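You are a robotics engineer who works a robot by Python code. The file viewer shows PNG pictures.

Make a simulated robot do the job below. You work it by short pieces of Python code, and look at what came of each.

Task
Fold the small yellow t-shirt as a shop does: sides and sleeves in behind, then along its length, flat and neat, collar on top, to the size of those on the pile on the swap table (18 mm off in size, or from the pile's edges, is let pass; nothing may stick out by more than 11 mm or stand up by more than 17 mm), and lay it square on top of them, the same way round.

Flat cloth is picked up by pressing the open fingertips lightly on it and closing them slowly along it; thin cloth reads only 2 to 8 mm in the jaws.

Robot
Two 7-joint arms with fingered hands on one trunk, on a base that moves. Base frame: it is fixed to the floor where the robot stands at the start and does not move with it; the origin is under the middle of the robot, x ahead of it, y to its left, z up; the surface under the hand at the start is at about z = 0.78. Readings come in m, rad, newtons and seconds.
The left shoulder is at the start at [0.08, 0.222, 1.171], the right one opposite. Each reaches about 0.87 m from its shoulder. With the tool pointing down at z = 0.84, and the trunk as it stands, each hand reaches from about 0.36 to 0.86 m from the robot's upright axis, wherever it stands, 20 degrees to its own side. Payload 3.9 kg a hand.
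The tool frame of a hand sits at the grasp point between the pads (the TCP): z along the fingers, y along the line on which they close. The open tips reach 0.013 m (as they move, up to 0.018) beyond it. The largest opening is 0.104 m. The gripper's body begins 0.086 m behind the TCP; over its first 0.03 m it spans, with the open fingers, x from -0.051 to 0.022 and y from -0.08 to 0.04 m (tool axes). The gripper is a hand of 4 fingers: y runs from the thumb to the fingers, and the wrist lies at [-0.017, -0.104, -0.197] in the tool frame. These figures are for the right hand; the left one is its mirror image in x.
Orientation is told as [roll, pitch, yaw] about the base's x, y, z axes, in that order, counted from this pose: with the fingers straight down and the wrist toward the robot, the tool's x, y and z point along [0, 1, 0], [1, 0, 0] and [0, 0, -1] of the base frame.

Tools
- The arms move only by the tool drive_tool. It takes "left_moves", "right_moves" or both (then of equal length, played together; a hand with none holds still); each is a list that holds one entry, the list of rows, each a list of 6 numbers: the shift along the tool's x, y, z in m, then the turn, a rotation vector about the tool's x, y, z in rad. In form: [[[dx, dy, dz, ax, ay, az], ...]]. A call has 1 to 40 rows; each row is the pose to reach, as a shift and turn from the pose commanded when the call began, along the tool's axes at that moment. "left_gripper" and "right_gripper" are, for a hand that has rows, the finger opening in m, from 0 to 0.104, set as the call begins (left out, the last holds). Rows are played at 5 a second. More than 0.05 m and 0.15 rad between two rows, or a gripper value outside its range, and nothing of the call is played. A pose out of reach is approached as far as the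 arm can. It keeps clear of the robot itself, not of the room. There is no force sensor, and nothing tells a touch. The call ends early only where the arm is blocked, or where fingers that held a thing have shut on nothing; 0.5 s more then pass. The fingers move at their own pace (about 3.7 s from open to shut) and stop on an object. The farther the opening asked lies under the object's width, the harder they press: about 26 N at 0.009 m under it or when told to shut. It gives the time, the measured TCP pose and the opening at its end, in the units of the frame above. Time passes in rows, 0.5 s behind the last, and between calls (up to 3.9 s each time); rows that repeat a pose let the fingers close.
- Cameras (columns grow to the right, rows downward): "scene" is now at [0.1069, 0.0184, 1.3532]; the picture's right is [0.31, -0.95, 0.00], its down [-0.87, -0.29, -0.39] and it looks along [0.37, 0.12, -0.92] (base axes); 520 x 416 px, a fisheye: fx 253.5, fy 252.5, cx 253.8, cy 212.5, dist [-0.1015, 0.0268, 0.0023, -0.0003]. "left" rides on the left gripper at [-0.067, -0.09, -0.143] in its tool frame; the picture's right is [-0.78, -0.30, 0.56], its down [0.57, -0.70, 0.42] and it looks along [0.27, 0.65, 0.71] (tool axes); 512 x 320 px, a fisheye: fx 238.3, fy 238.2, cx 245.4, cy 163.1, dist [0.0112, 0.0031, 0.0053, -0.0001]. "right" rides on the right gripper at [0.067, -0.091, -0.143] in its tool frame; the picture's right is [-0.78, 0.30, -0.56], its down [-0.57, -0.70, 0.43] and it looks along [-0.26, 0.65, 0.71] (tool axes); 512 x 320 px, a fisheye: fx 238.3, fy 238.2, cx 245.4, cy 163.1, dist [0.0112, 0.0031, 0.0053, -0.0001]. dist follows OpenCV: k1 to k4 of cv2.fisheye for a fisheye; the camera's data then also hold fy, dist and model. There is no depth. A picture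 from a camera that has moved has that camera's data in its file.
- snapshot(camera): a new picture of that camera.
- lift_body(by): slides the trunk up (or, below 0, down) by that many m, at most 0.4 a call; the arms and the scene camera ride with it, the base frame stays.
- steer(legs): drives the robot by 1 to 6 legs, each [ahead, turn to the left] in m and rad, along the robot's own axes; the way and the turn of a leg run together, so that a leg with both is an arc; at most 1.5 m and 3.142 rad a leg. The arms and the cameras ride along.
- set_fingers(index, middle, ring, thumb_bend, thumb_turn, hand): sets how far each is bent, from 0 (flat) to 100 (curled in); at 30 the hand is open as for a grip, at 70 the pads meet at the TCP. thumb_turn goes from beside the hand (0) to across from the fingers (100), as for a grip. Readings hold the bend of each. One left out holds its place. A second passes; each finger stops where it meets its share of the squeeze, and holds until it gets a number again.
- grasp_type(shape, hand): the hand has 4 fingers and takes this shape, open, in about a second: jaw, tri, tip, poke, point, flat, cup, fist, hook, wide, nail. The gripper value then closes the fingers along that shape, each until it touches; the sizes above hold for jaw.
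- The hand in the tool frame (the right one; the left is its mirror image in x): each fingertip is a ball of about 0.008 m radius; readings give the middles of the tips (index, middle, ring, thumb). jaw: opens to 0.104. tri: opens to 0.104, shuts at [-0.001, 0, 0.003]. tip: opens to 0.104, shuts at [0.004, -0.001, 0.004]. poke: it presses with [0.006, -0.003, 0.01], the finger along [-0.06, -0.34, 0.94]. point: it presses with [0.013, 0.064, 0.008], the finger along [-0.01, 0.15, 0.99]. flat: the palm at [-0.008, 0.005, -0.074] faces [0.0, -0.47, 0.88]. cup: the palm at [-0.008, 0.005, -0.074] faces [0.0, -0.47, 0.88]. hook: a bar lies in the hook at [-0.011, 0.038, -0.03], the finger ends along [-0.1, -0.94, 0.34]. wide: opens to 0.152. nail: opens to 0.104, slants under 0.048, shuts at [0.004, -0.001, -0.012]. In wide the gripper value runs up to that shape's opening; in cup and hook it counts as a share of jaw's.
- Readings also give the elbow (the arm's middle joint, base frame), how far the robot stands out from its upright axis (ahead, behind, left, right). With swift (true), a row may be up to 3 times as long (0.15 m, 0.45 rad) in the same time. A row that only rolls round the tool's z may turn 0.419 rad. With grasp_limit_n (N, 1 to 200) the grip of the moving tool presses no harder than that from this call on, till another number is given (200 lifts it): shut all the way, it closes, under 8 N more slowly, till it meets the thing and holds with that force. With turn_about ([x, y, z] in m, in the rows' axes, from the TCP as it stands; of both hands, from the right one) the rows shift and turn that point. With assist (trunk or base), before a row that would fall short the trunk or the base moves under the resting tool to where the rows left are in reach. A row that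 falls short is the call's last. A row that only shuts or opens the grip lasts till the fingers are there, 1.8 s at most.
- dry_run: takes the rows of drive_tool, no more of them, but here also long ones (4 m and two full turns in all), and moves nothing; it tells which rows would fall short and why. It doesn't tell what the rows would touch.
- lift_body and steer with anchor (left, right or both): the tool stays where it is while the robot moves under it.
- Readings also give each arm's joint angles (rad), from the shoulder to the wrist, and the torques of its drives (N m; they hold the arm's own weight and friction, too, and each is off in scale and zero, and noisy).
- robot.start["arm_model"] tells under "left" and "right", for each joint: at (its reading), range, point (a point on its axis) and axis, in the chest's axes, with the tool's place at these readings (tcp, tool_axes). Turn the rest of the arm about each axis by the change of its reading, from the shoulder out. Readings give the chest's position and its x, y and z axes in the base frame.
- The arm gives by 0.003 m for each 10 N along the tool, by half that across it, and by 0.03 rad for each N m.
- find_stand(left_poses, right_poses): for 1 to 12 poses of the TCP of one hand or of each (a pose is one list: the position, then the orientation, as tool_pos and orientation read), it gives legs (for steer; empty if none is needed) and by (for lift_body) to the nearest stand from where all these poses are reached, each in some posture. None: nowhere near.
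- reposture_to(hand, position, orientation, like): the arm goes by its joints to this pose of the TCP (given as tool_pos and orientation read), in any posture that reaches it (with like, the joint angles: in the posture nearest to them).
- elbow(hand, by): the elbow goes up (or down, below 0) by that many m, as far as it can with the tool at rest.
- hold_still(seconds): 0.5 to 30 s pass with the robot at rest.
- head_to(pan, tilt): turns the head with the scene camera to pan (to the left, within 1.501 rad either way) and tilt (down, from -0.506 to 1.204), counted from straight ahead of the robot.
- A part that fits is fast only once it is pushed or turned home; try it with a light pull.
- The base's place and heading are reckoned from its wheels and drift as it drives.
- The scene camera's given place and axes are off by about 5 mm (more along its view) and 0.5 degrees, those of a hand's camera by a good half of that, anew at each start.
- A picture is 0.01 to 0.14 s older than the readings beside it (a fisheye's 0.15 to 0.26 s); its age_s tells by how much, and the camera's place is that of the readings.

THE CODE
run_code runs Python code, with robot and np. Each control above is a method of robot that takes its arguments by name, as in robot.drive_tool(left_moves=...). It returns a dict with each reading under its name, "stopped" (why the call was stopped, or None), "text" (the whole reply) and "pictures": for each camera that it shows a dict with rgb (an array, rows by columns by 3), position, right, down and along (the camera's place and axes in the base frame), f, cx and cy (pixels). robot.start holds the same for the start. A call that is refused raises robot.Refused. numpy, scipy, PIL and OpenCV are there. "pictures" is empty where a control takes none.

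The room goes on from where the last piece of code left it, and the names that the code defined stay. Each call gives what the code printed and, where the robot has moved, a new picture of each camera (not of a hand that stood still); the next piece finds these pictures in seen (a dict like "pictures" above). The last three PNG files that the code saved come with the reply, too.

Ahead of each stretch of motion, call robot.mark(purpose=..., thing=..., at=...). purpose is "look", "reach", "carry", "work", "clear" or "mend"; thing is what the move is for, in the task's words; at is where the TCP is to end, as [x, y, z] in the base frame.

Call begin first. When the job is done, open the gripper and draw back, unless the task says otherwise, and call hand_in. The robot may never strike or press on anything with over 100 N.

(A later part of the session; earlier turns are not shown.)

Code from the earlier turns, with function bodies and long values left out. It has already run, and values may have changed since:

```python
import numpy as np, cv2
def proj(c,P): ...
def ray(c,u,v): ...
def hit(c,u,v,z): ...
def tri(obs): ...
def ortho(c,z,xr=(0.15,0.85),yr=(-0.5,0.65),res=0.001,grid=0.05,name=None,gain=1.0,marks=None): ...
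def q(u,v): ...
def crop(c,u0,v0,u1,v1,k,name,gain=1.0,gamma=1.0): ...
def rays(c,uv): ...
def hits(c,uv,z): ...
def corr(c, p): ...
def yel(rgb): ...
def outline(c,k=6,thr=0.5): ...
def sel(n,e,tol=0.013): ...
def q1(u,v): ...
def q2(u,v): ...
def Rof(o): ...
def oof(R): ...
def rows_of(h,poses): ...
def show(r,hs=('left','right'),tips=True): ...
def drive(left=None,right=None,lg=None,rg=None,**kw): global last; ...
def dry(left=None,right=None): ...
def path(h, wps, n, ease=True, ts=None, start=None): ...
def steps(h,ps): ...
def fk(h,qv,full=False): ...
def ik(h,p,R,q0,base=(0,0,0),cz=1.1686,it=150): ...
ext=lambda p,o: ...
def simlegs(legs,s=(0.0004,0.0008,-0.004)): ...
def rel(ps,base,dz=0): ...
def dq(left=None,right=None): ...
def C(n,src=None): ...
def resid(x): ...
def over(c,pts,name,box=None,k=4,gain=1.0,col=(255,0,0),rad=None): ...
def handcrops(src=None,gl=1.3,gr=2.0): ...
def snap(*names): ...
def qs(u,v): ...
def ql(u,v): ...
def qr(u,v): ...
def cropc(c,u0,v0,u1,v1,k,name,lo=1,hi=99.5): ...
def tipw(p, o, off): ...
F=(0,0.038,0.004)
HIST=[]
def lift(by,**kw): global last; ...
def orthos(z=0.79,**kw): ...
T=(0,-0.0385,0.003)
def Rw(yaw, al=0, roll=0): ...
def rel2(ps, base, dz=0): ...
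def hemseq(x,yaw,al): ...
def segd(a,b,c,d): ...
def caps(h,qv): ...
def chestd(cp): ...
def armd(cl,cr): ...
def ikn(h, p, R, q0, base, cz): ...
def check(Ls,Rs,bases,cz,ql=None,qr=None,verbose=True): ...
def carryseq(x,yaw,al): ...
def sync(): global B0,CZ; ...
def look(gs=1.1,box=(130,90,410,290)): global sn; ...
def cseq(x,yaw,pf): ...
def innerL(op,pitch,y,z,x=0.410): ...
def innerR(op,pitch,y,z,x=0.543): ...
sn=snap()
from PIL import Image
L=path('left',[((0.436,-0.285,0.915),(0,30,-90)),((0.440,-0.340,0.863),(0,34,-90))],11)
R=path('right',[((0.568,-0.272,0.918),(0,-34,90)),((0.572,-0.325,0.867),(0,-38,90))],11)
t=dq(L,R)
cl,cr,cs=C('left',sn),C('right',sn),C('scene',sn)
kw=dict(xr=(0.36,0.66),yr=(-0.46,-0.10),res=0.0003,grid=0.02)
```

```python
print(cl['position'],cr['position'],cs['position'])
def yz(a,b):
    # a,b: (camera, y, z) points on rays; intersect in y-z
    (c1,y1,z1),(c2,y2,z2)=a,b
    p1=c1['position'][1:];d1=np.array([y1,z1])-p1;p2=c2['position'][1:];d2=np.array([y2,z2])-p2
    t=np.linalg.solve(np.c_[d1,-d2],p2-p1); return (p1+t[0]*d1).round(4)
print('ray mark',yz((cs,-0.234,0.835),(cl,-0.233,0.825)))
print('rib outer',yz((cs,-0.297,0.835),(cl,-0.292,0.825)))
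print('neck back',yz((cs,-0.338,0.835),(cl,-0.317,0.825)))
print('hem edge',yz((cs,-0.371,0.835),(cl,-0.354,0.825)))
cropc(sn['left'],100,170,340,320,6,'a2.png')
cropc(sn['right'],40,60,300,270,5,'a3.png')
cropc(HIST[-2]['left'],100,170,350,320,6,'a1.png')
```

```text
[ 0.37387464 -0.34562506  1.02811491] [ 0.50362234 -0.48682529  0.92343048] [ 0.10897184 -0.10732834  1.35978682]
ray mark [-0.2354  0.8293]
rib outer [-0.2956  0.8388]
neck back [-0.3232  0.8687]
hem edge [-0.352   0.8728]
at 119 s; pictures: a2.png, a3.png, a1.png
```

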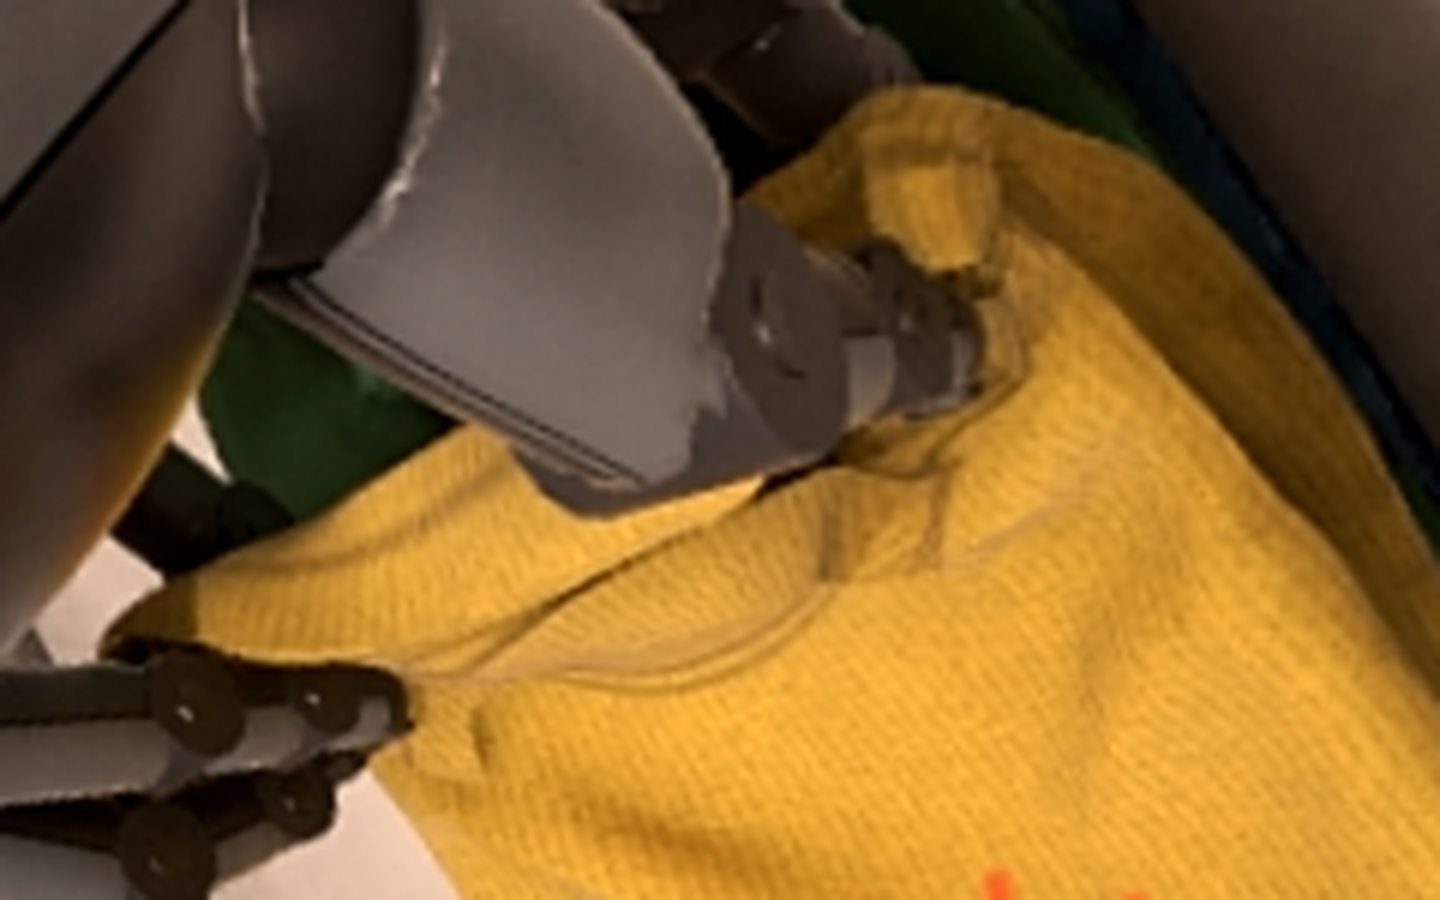

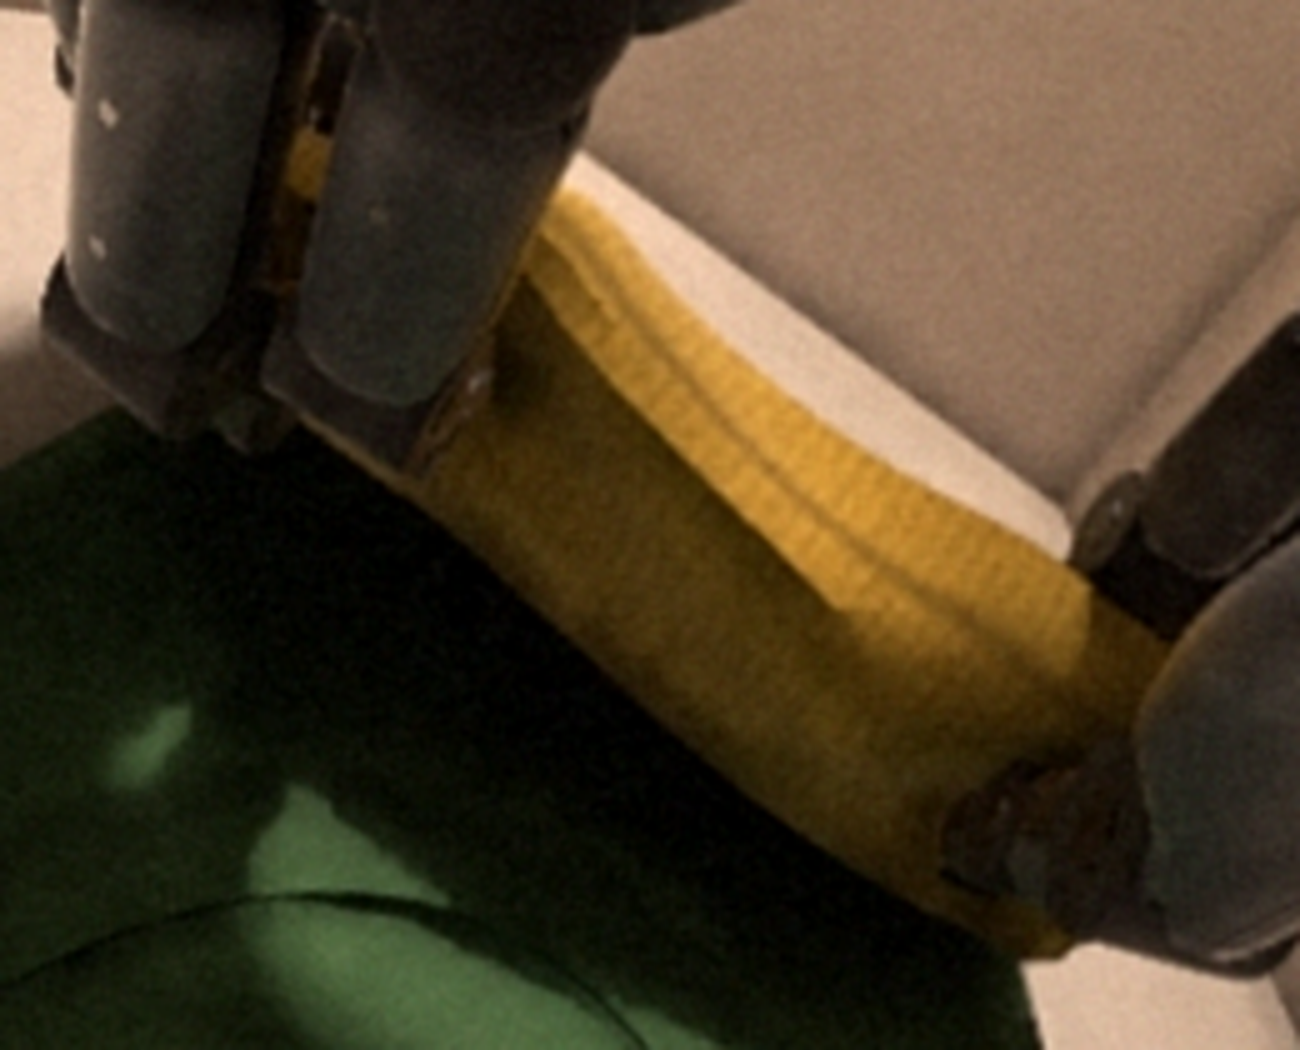

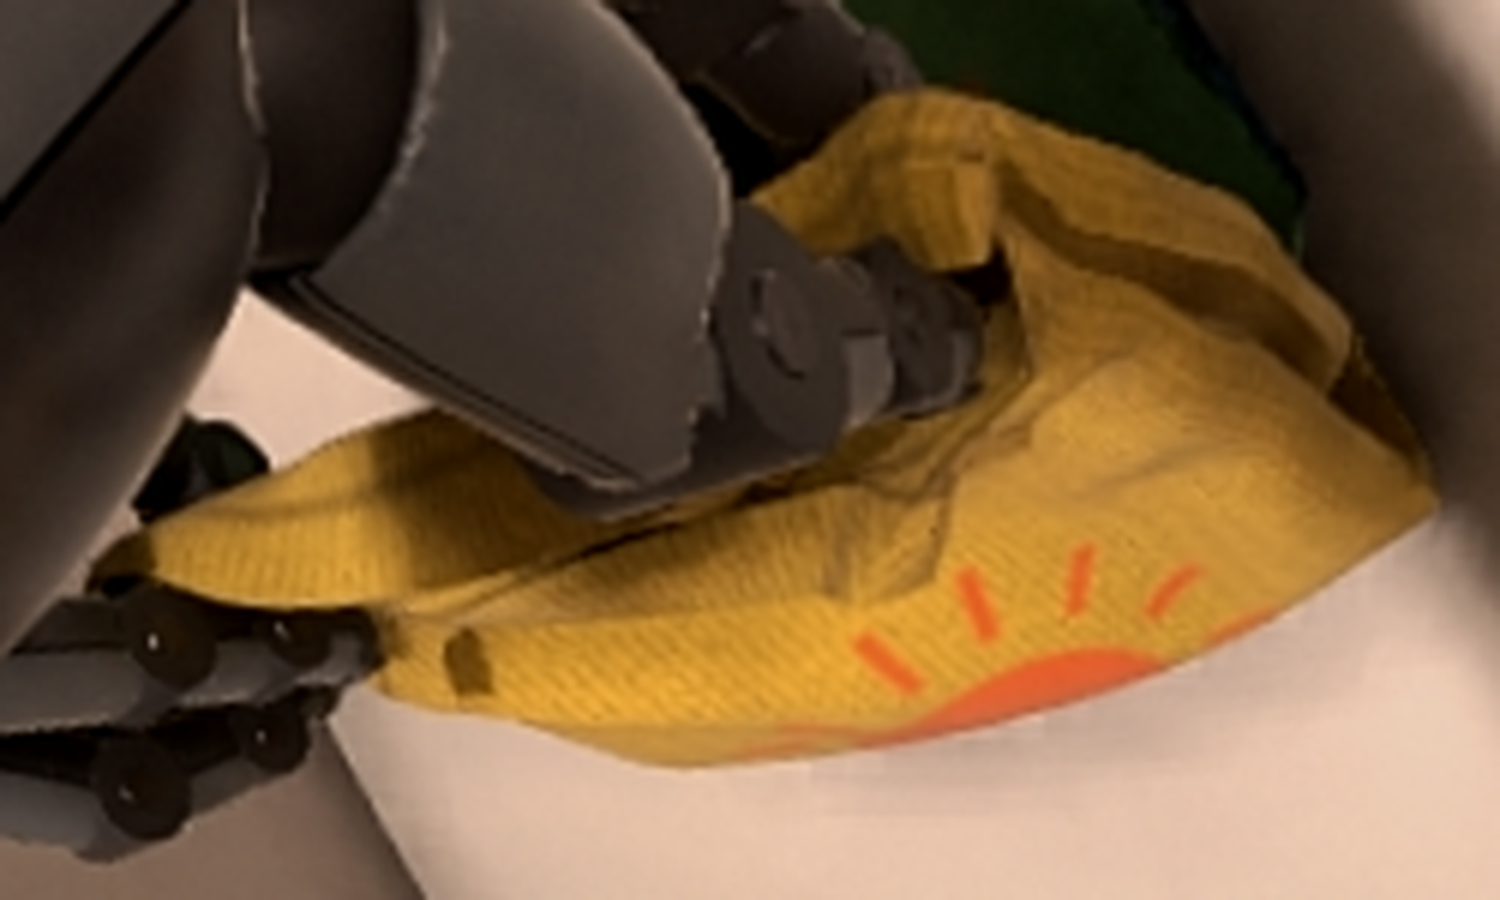

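```python
ims=[robot.snapshot(camera='scene')['pictures']['scene']['rgb'].astype(float) for _ in range(3)]
A=np.mean(ims,0)[150:235,290:350]
out=[]
out.append(np.clip((A-[200,170,140])/[55,60,70],0,1))
out.append(np.clip(A/255,0,1))
Image.fromarray((np.concatenate(out,1)*255).astype(np.uint8)).resize((1440,1020),Image.BICUBIC).save('a1.png')
np.set_printoptions(linewidth=200)
for v in (172,182,192,200,206): print(v,np.mean(ims,0)[v,305:324].astype(int).tolist())
```

```text
172 [[255, 214, 179], [254, 211, 177], [254, 210, 176], [254, 209, 175], [253, 208, 175], [249, 205, 171], [244, 200, 167], [242, 198, 166], [242, 198, 165], [240, 196, 163], [243, 198, 165], [246, 202, 169], [234, 193, 162], [201, 167, 141], [156, 134, 117], [118, 107, 100], [107, 104, 103], [106, 107, 109], [108, 110, 113]]
182 [[254, 210, 177], [253, 209, 175], [248, 204, 171], [248, 204, 171], [245, 202, 169], [239, 196, 165], [233, 190, 160], [229, 187, 156], [227, 185, 155], [223, 183, 153], [214, 177, 149], [179, 150, 129], [135, 117, 104], [109, 101, 96], [107, 102, 101], [118, 102, 96], [155, 110, 88], [218, 134, 91], [242, 130, 70]]
192 [[251, 207, 175], [247, 202, 171], [244, 199, 168], [240, 196, 165], [236, 193, 162], [235, 192, 162], [233, 191, 161], [229, 188, 159], [215, 180, 155], [131, 107, 89], [101, 88, 80], [98, 95, 93], [99, 100, 102], [98, 98, 98], [106, 99, 88], [139, 117, 85], [193, 154, 94], [232, 176, 92], [247, 179, 79]]
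200 [[243, 200, 168], [238, 195, 164], [233, 191, 161], [232, 190, 160], [228, 187, 158], [230, 188, 158], [220, 177, 143], [203, 157, 111], [186, 135, 75], [196, 141, 68], [208, 149, 64], [218, 154, 62], [222, 156, 58], [230, 161, 58], [235, 164, 58], [236, 166, 57], [234, 164, 56], [236, 165, 58], [235, 164, 55]]
206 [[236, 193, 162], [230, 188, 158], [225, 184, 155], [222, 181, 153], [221, 180, 150], [210, 168, 132], [195, 147, 98], [174, 121, 57], [183, 128, 54], [197, 141, 64], [192, 139, 63], [180, 128, 53], [197, 144, 66], [207, 150, 68], [217, 156, 68], [226, 162, 68], [234, 168, 69], [237, 170, 67], [237, 168, 65]]
at 119 s; pictures: a1.png
```

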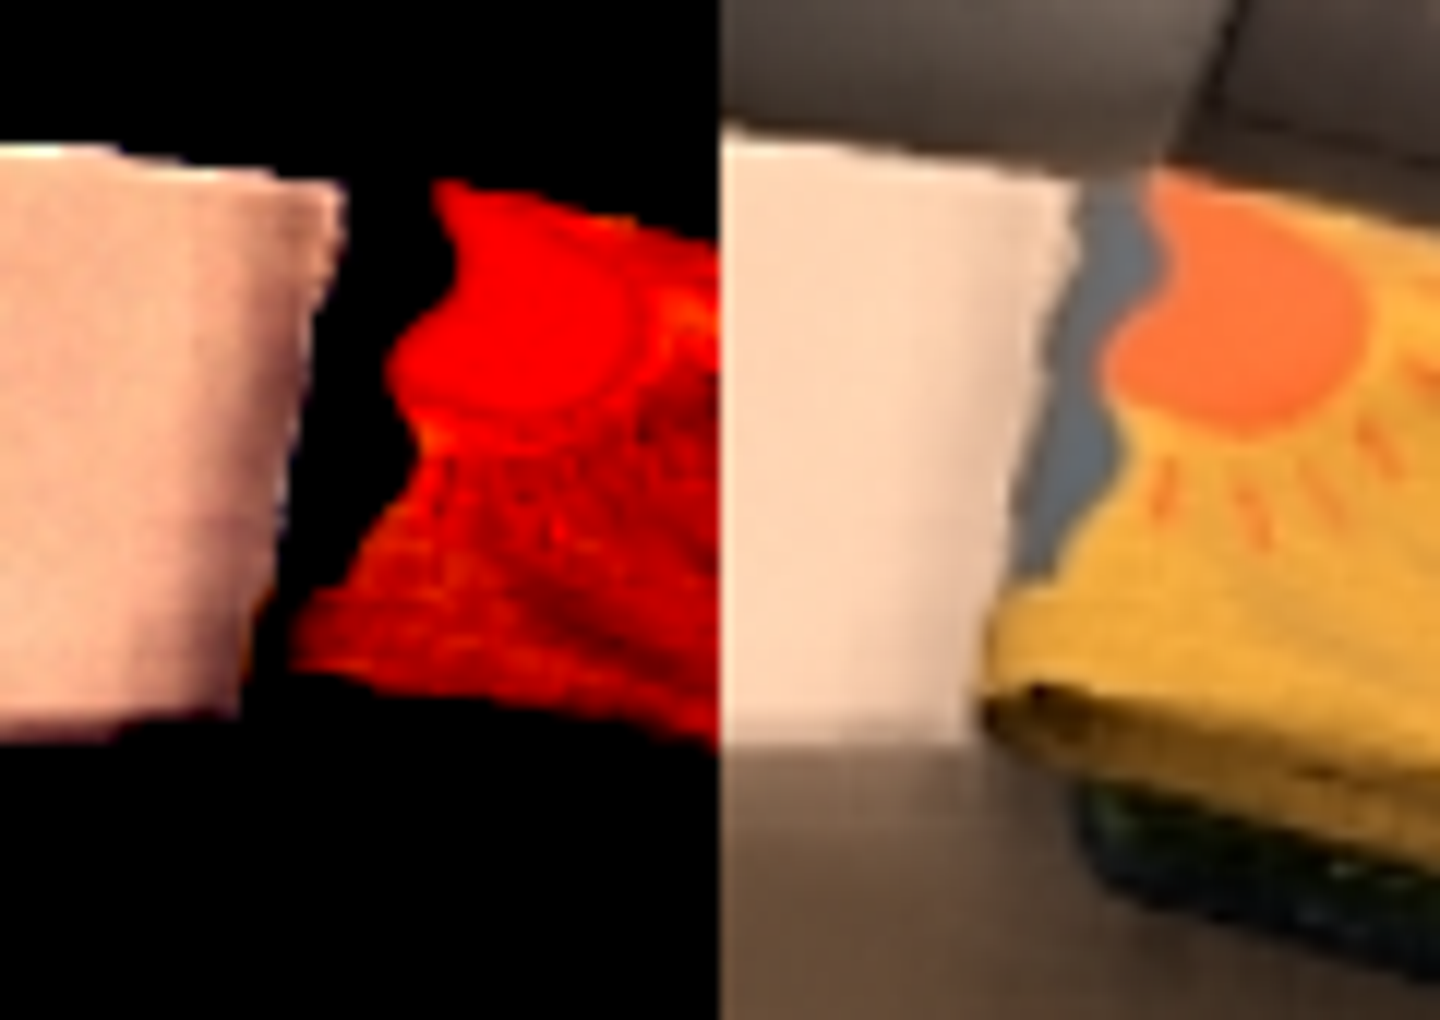

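```python
for i,s in enumerate(HIST): print(i,np.round(s['left']['position'],3),np.round(s['right']['position'],3))
def mont(idx,name):
    rows=[]
    for i in idx:
        s=HIST[i]
        a=np.clip(s['left']['rgb'][100:320,100:420].astype(float)*1.2,0,255).astype(np.uint8)
        b=np.clip(s['right']['rgb'][100:320,40:360].astype(float)*1.9,0,255).astype(np.uint8)
        rows.append(np.concatenate([a,b],1))
    M=np.concatenate(rows,0); Image.fromarray(M).resize((int(M.shape[1]*2.4),int(M.shape[0]*2.4)),Image.BICUBIC).save(name)
mont([16,17],'m1.png');mont([18,19],'m2.png');mont([20,21,22],'m3.png')
```

```text
0 [0.374 0.149 0.96 ] [ 0.433 -0.038  0.962]
1 [0.323 0.148 0.96 ] [ 0.401 -0.038  0.963]
2 [0.325 0.147 1.039] [ 0.401 -0.038  1.042]
3 [0.147 0.144 0.935] [ 0.224 -0.046  0.937]
4 [0.22  0.145 1.013] [ 0.272 -0.047  0.975]
5 [0.506 0.148 0.994] [ 0.425 -0.05   0.981]
6 [0.469 0.148 0.994] [ 0.396 -0.05   0.992]
7 [0.461 0.138 0.975] [ 0.363 -0.06   0.974]
8 [0.291 0.176 1.133] [ 0.372 -0.158  1.142]
9 [0.346 0.173 1.054] [ 0.469 -0.245  1.063]
10 [ 0.328 -0.027  0.936] [ 0.465 -0.208  0.941]
11 [ 0.328 -0.012  0.992] [ 0.466 -0.194  0.995]
12 [ 0.327 -0.126  1.141] [ 0.466 -0.305  1.145]
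13 [0.339 0.211 0.895] [0.479 0.043 0.999]
14 [0.339 0.224 0.922] [0.478 0.04  0.995]
15 [0.34  0.223 1.004] [0.468 0.038 0.993]
16 [0.343 0.172 0.94 ] [ 0.475 -0.012  0.943]
17 [0.342 0.15  0.939] [ 0.474 -0.031  0.943]
18 [0.343 0.139 0.994] [ 0.475 -0.046  0.997]
19 [0.343 0.186 0.947] [0.476 0.001 0.95 ]
20 [0.343 0.187 0.927] [0.475 0.003 0.945]
21 [0.343 0.179 0.918] [ 0.474 -0.007  0.952]
22 [0.344 0.133 1.011] [ 0.476 -0.05   1.025]
23 [ 0.372 -0.064  1.168] [ 0.504 -0.244  1.137]
24 [ 0.368 -0.204  1.116] [ 0.5   -0.368  1.034]
25 [ 0.374 -0.346  1.031] [ 0.505 -0.485  0.923]
at 119 s; pictures: m1.png, m2.png, m3.png
```

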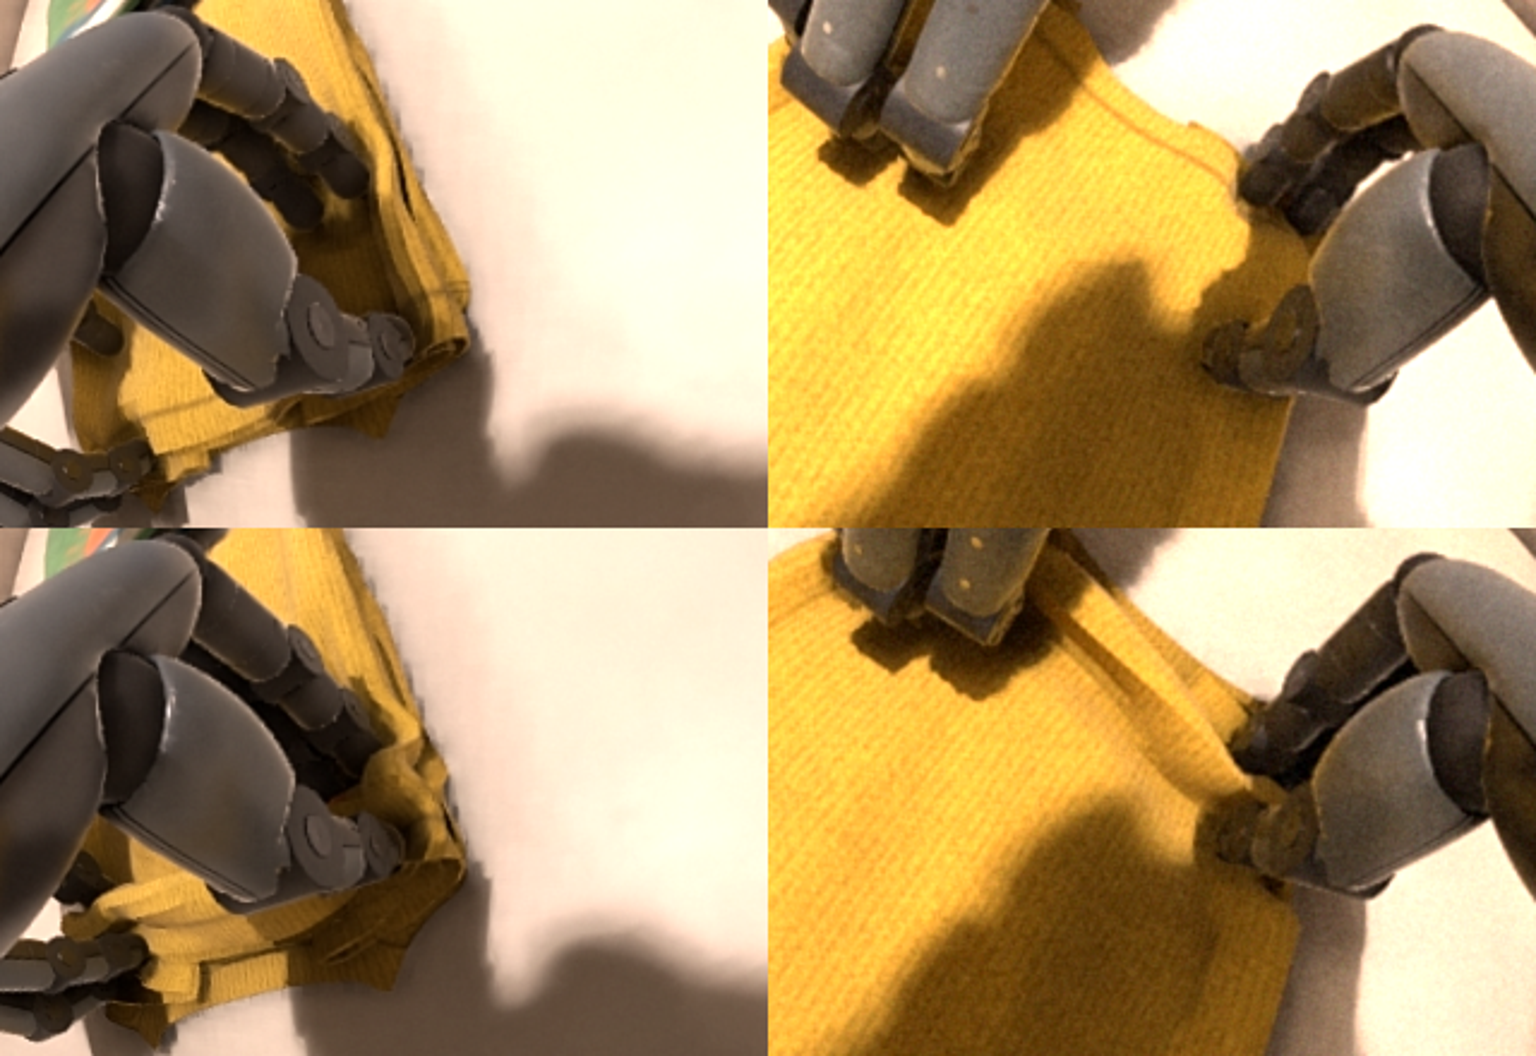

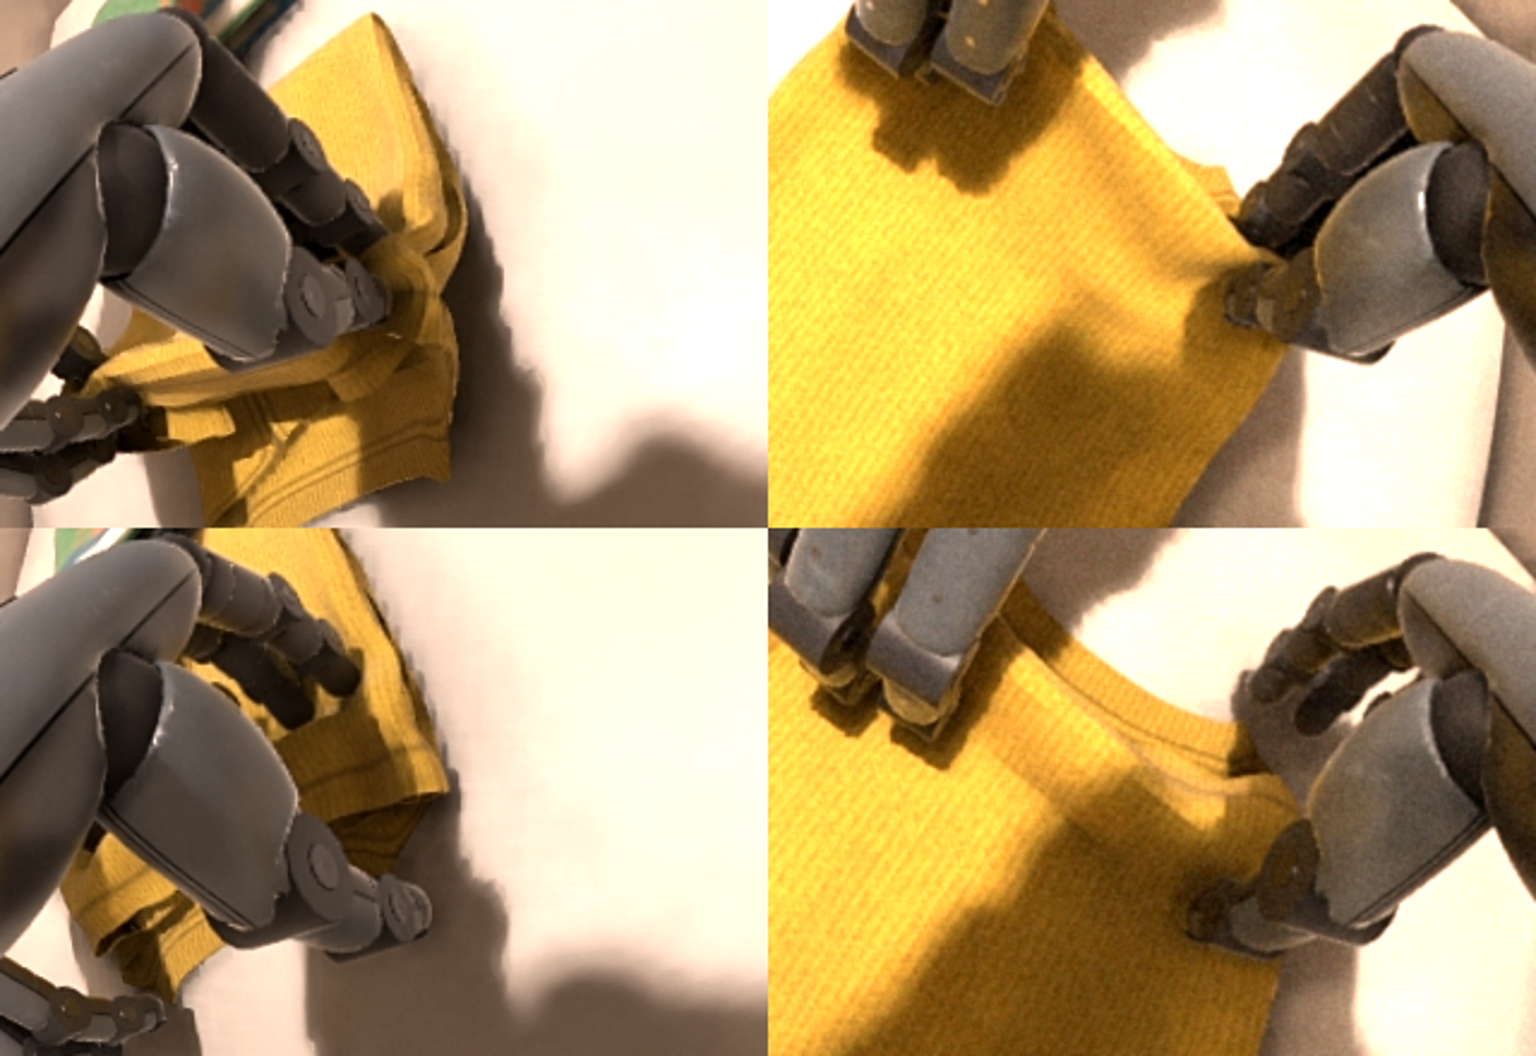

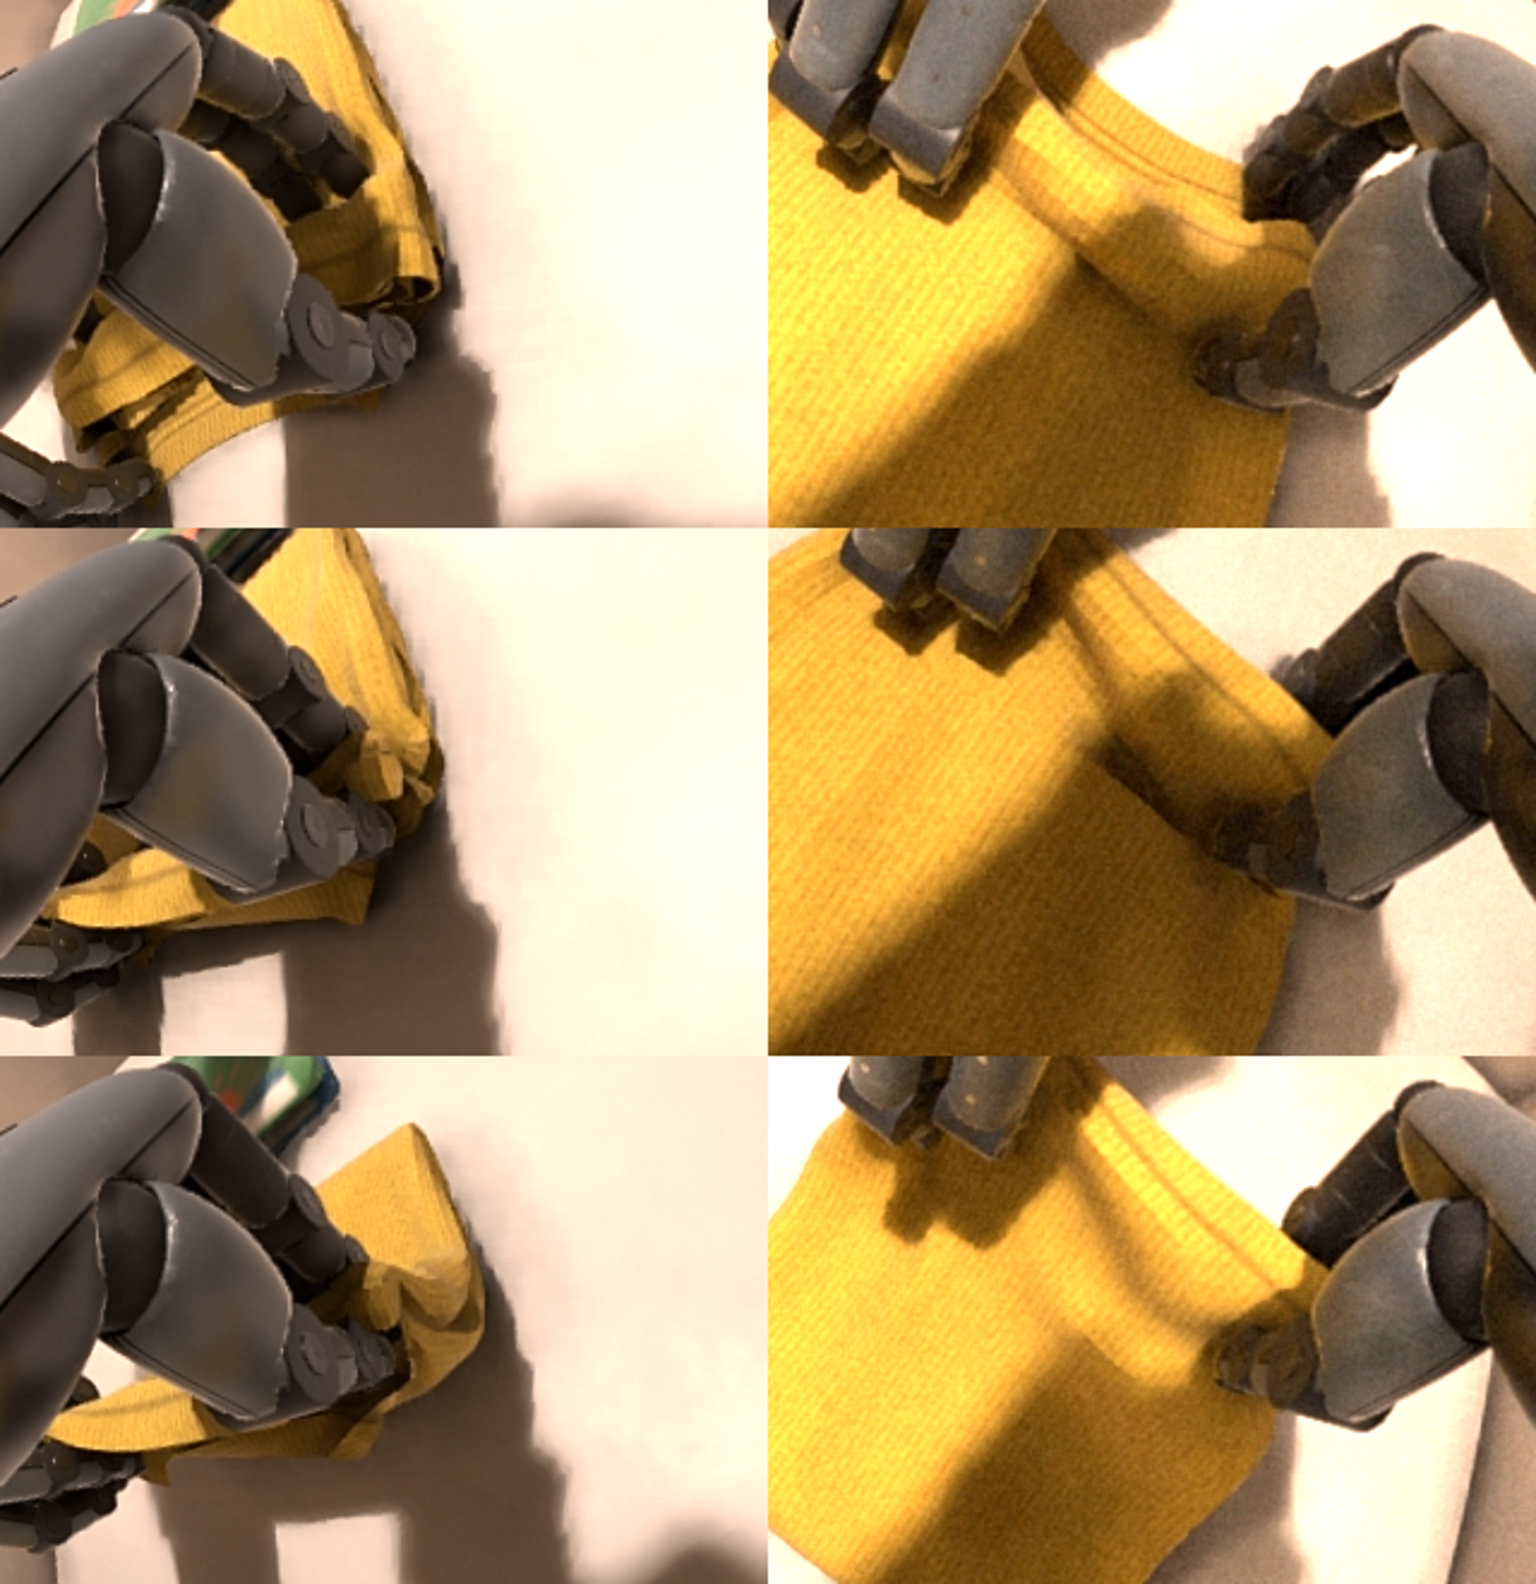

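```python
L=path('left',[((0.4405,-0.354,0.861),(0,33,-87))],5)
R=path('right',[((0.571,-0.328,0.865),(0,-37,93))],5)
print(steps('left',L),steps('right',R)); t=dq(L,R); print(t)
if 'every row is in reach' in t:
    r=drive(L,R); show(r,tips=True)
    sn=snap(); HIST.append(sn)
    cl,cr,cs=C('left',sn),C('right',sn),C('scene',sn)
    ortho(cs,0.835,name='o_s.png',**kw); ortho(cl,0.825,name='o_l.png',**kw)
```

```text
(np.float64(0.0038), 0.015) (np.float64(0.001), 0.015)
every row is in reach
t 120.2 stopped None
left [ 0.4399 -0.3544  0.8601] [  0.   33.1 -87.2] err mm [-0.6 -0.4 -0.9] rot [ 0.002  0.    -0.004] open 0.0 bend [70.0, 71.0, 72.0, 65.0, 100.0]
   tips [[0.4336, -0.3547, 0.855], [0.451, -0.3553, 0.8551], [0.4688, -0.3506, 0.8607], [0.4396, -0.339, 0.8669]]
   tq [17.13, 4.19, 6.19, 0.35, -1.08, 0.19, -0.08] q [1.545, -0.127, -1.417, 1.073, 1.496, -1.335, -0.033]
right [ 0.571  -0.3285  0.8644] [  0.2 -37.2  92.7] err mm [ 0.  -0.5 -0.6] rot [ 0.003  0.003 -0.003] open 0.0 bend [69.0, 68.0, 72.0, 66.0, 100.0]
   tips [[0.5644, -0.3221, 0.8634], [0.5814, -0.319, 0.8624], [0.6, -0.327, 0.8644], [0.5726, -0.3385, 0.8531]]
   tq [16.73, 9.7, 7.48, 3.32, 1.11, -0.02, 0.21] q [0.726, 0.934, -0.658, 1.121, 2.457, -1.428, -1.62]
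at 121 s; pictures: scene, left, o_s.png, o_l.png
```

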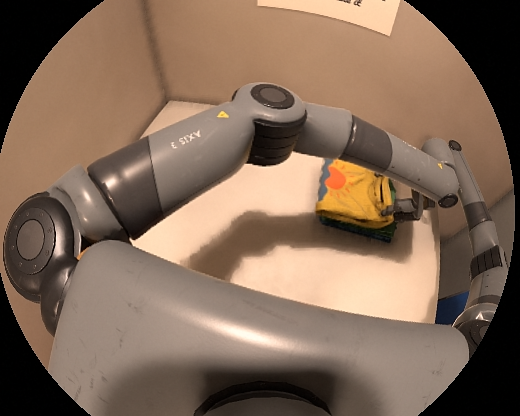

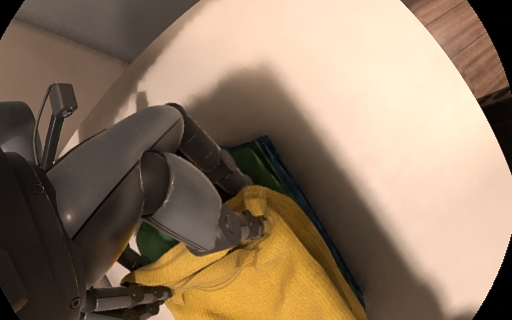

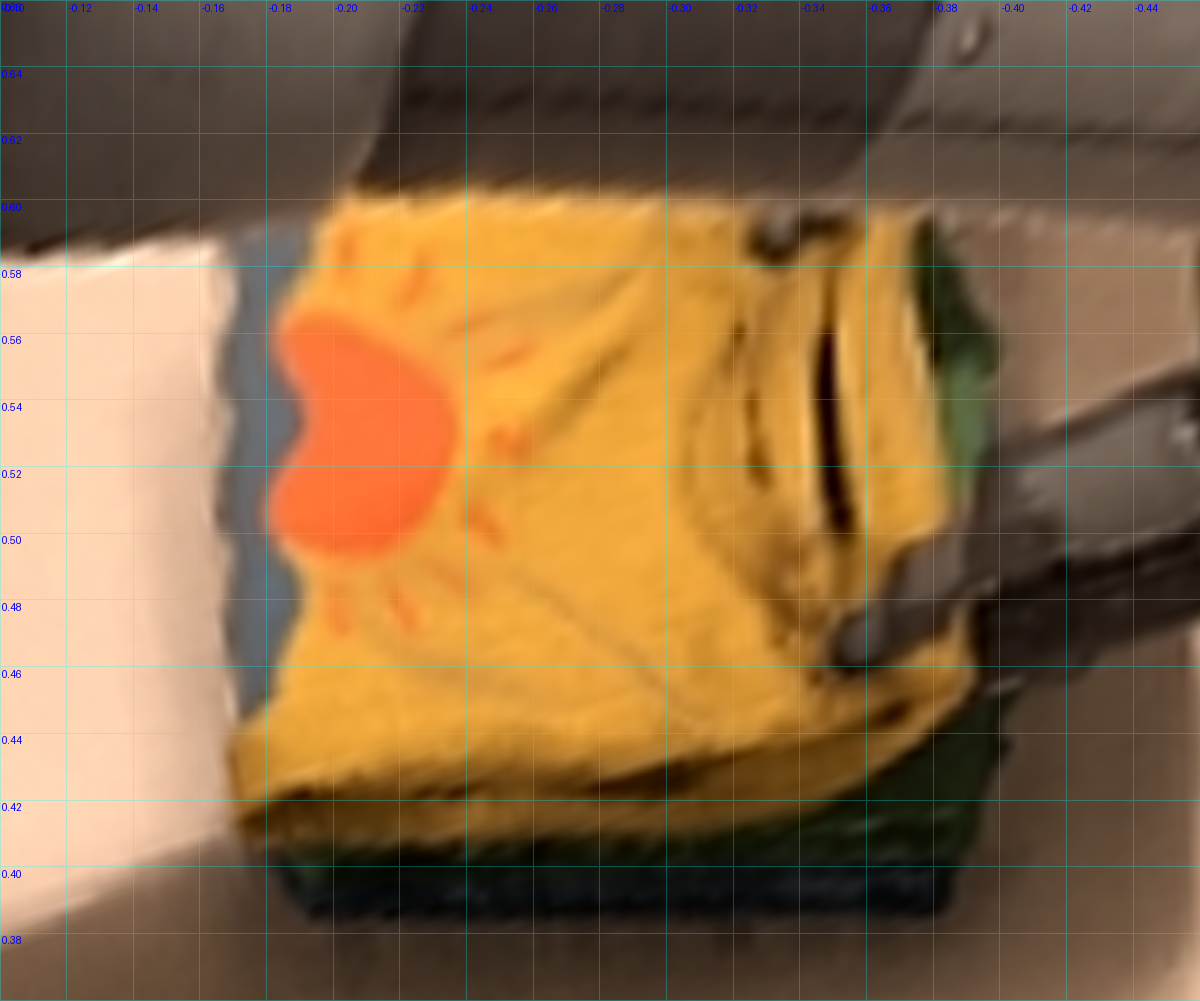

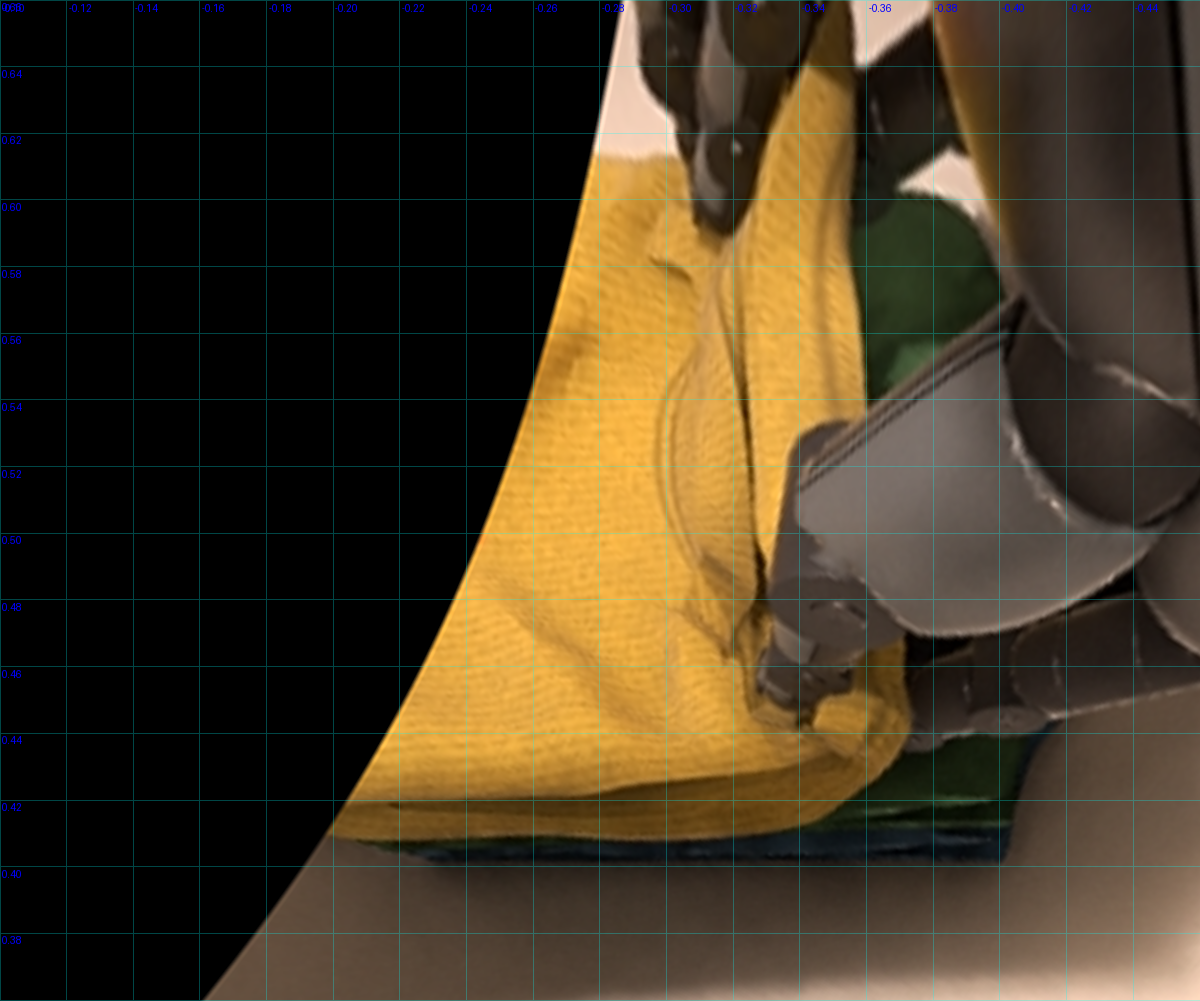

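```python
eL=tipw((0.446,-0.312,0.869),(0,-6,-87),T); eR=tipw((0.566,-0.294,0.872),(0,6,93),F)
print(eL,eR)
L=path('left',[((0.4415,-0.357,0.861),(0,26,-87)),eL],12,ts=[0.4,1.0])
R=path('right',[((0.571,-0.333,0.865),(0,-29,93)),eR],12,ts=[0.4,1.0])
print(steps('left',L),steps('right',R)); t=dq(L,R); print(t)
if 'every row is in reach' in t:
    robot.mark(purpose='clear',thing='folded yellow t-shirt on the pile',at=[float(v) for v in np.round(eL[0],3)])
    r=drive(L,R,lg=0.06,rg=0.06); show(r,tips=True)
    look(box=(280,110,440,260))
```

```text
(array([ 0.44798748, -0.34992346,  0.87600791]), (0, -6, -87)) (array([ 0.56795599, -0.3313225 ,  0.87995017]), (0, 6, 93))
(np.float64(0.0036), 0.102) (np.float64(0.0031), 0.111)
every row is in reach
t 123.8 stopped None
left [ 0.447  -0.3497  0.8748] [  0.1  -5.8 -86.8] err mm [-1.   0.2 -1.2] rot [ 0.004 -0.002  0.004] open 0.0588 bend [47.0, 47.0, 47.0, 48.0, 100.0]
   tips [[0.4389, -0.3892, 0.8743], [0.4604, -0.3873, 0.8736], [0.4827, -0.3859, 0.8789], [0.4447, -0.3114, 0.8673]]
   tq [18.21, 4.09, 7.88, 1.56, -1.16, 0.89, -0.01] q [1.332, 0.391, -1.445, 1.707, 1.269, -0.658, 0.106]
right [ 0.5682 -0.3317  0.8786] [-0.1  6.2 92.7] err mm [ 0.2 -0.4 -1.4] rot [-0.003 -0.002 -0.005] open 0.0598 bend [47.0, 47.0, 47.0, 48.0, 99.0]
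   tips [[0.5561, -0.295, 0.8706], [0.5777, -0.2936, 0.8713], [0.5997, -0.2928, 0.8747], [0.5697, -0.3713, 0.8797]]
   tq [17.08, 8.04, 9.67, 1.55, -0.05, 0.18, 0.18] q [0.983, 1.129, -0.993, 1.642, 1.878, -1.213, -1.026]
at 124 s; pictures: scene, right, left, c1.png, c2.png, c3.png
```

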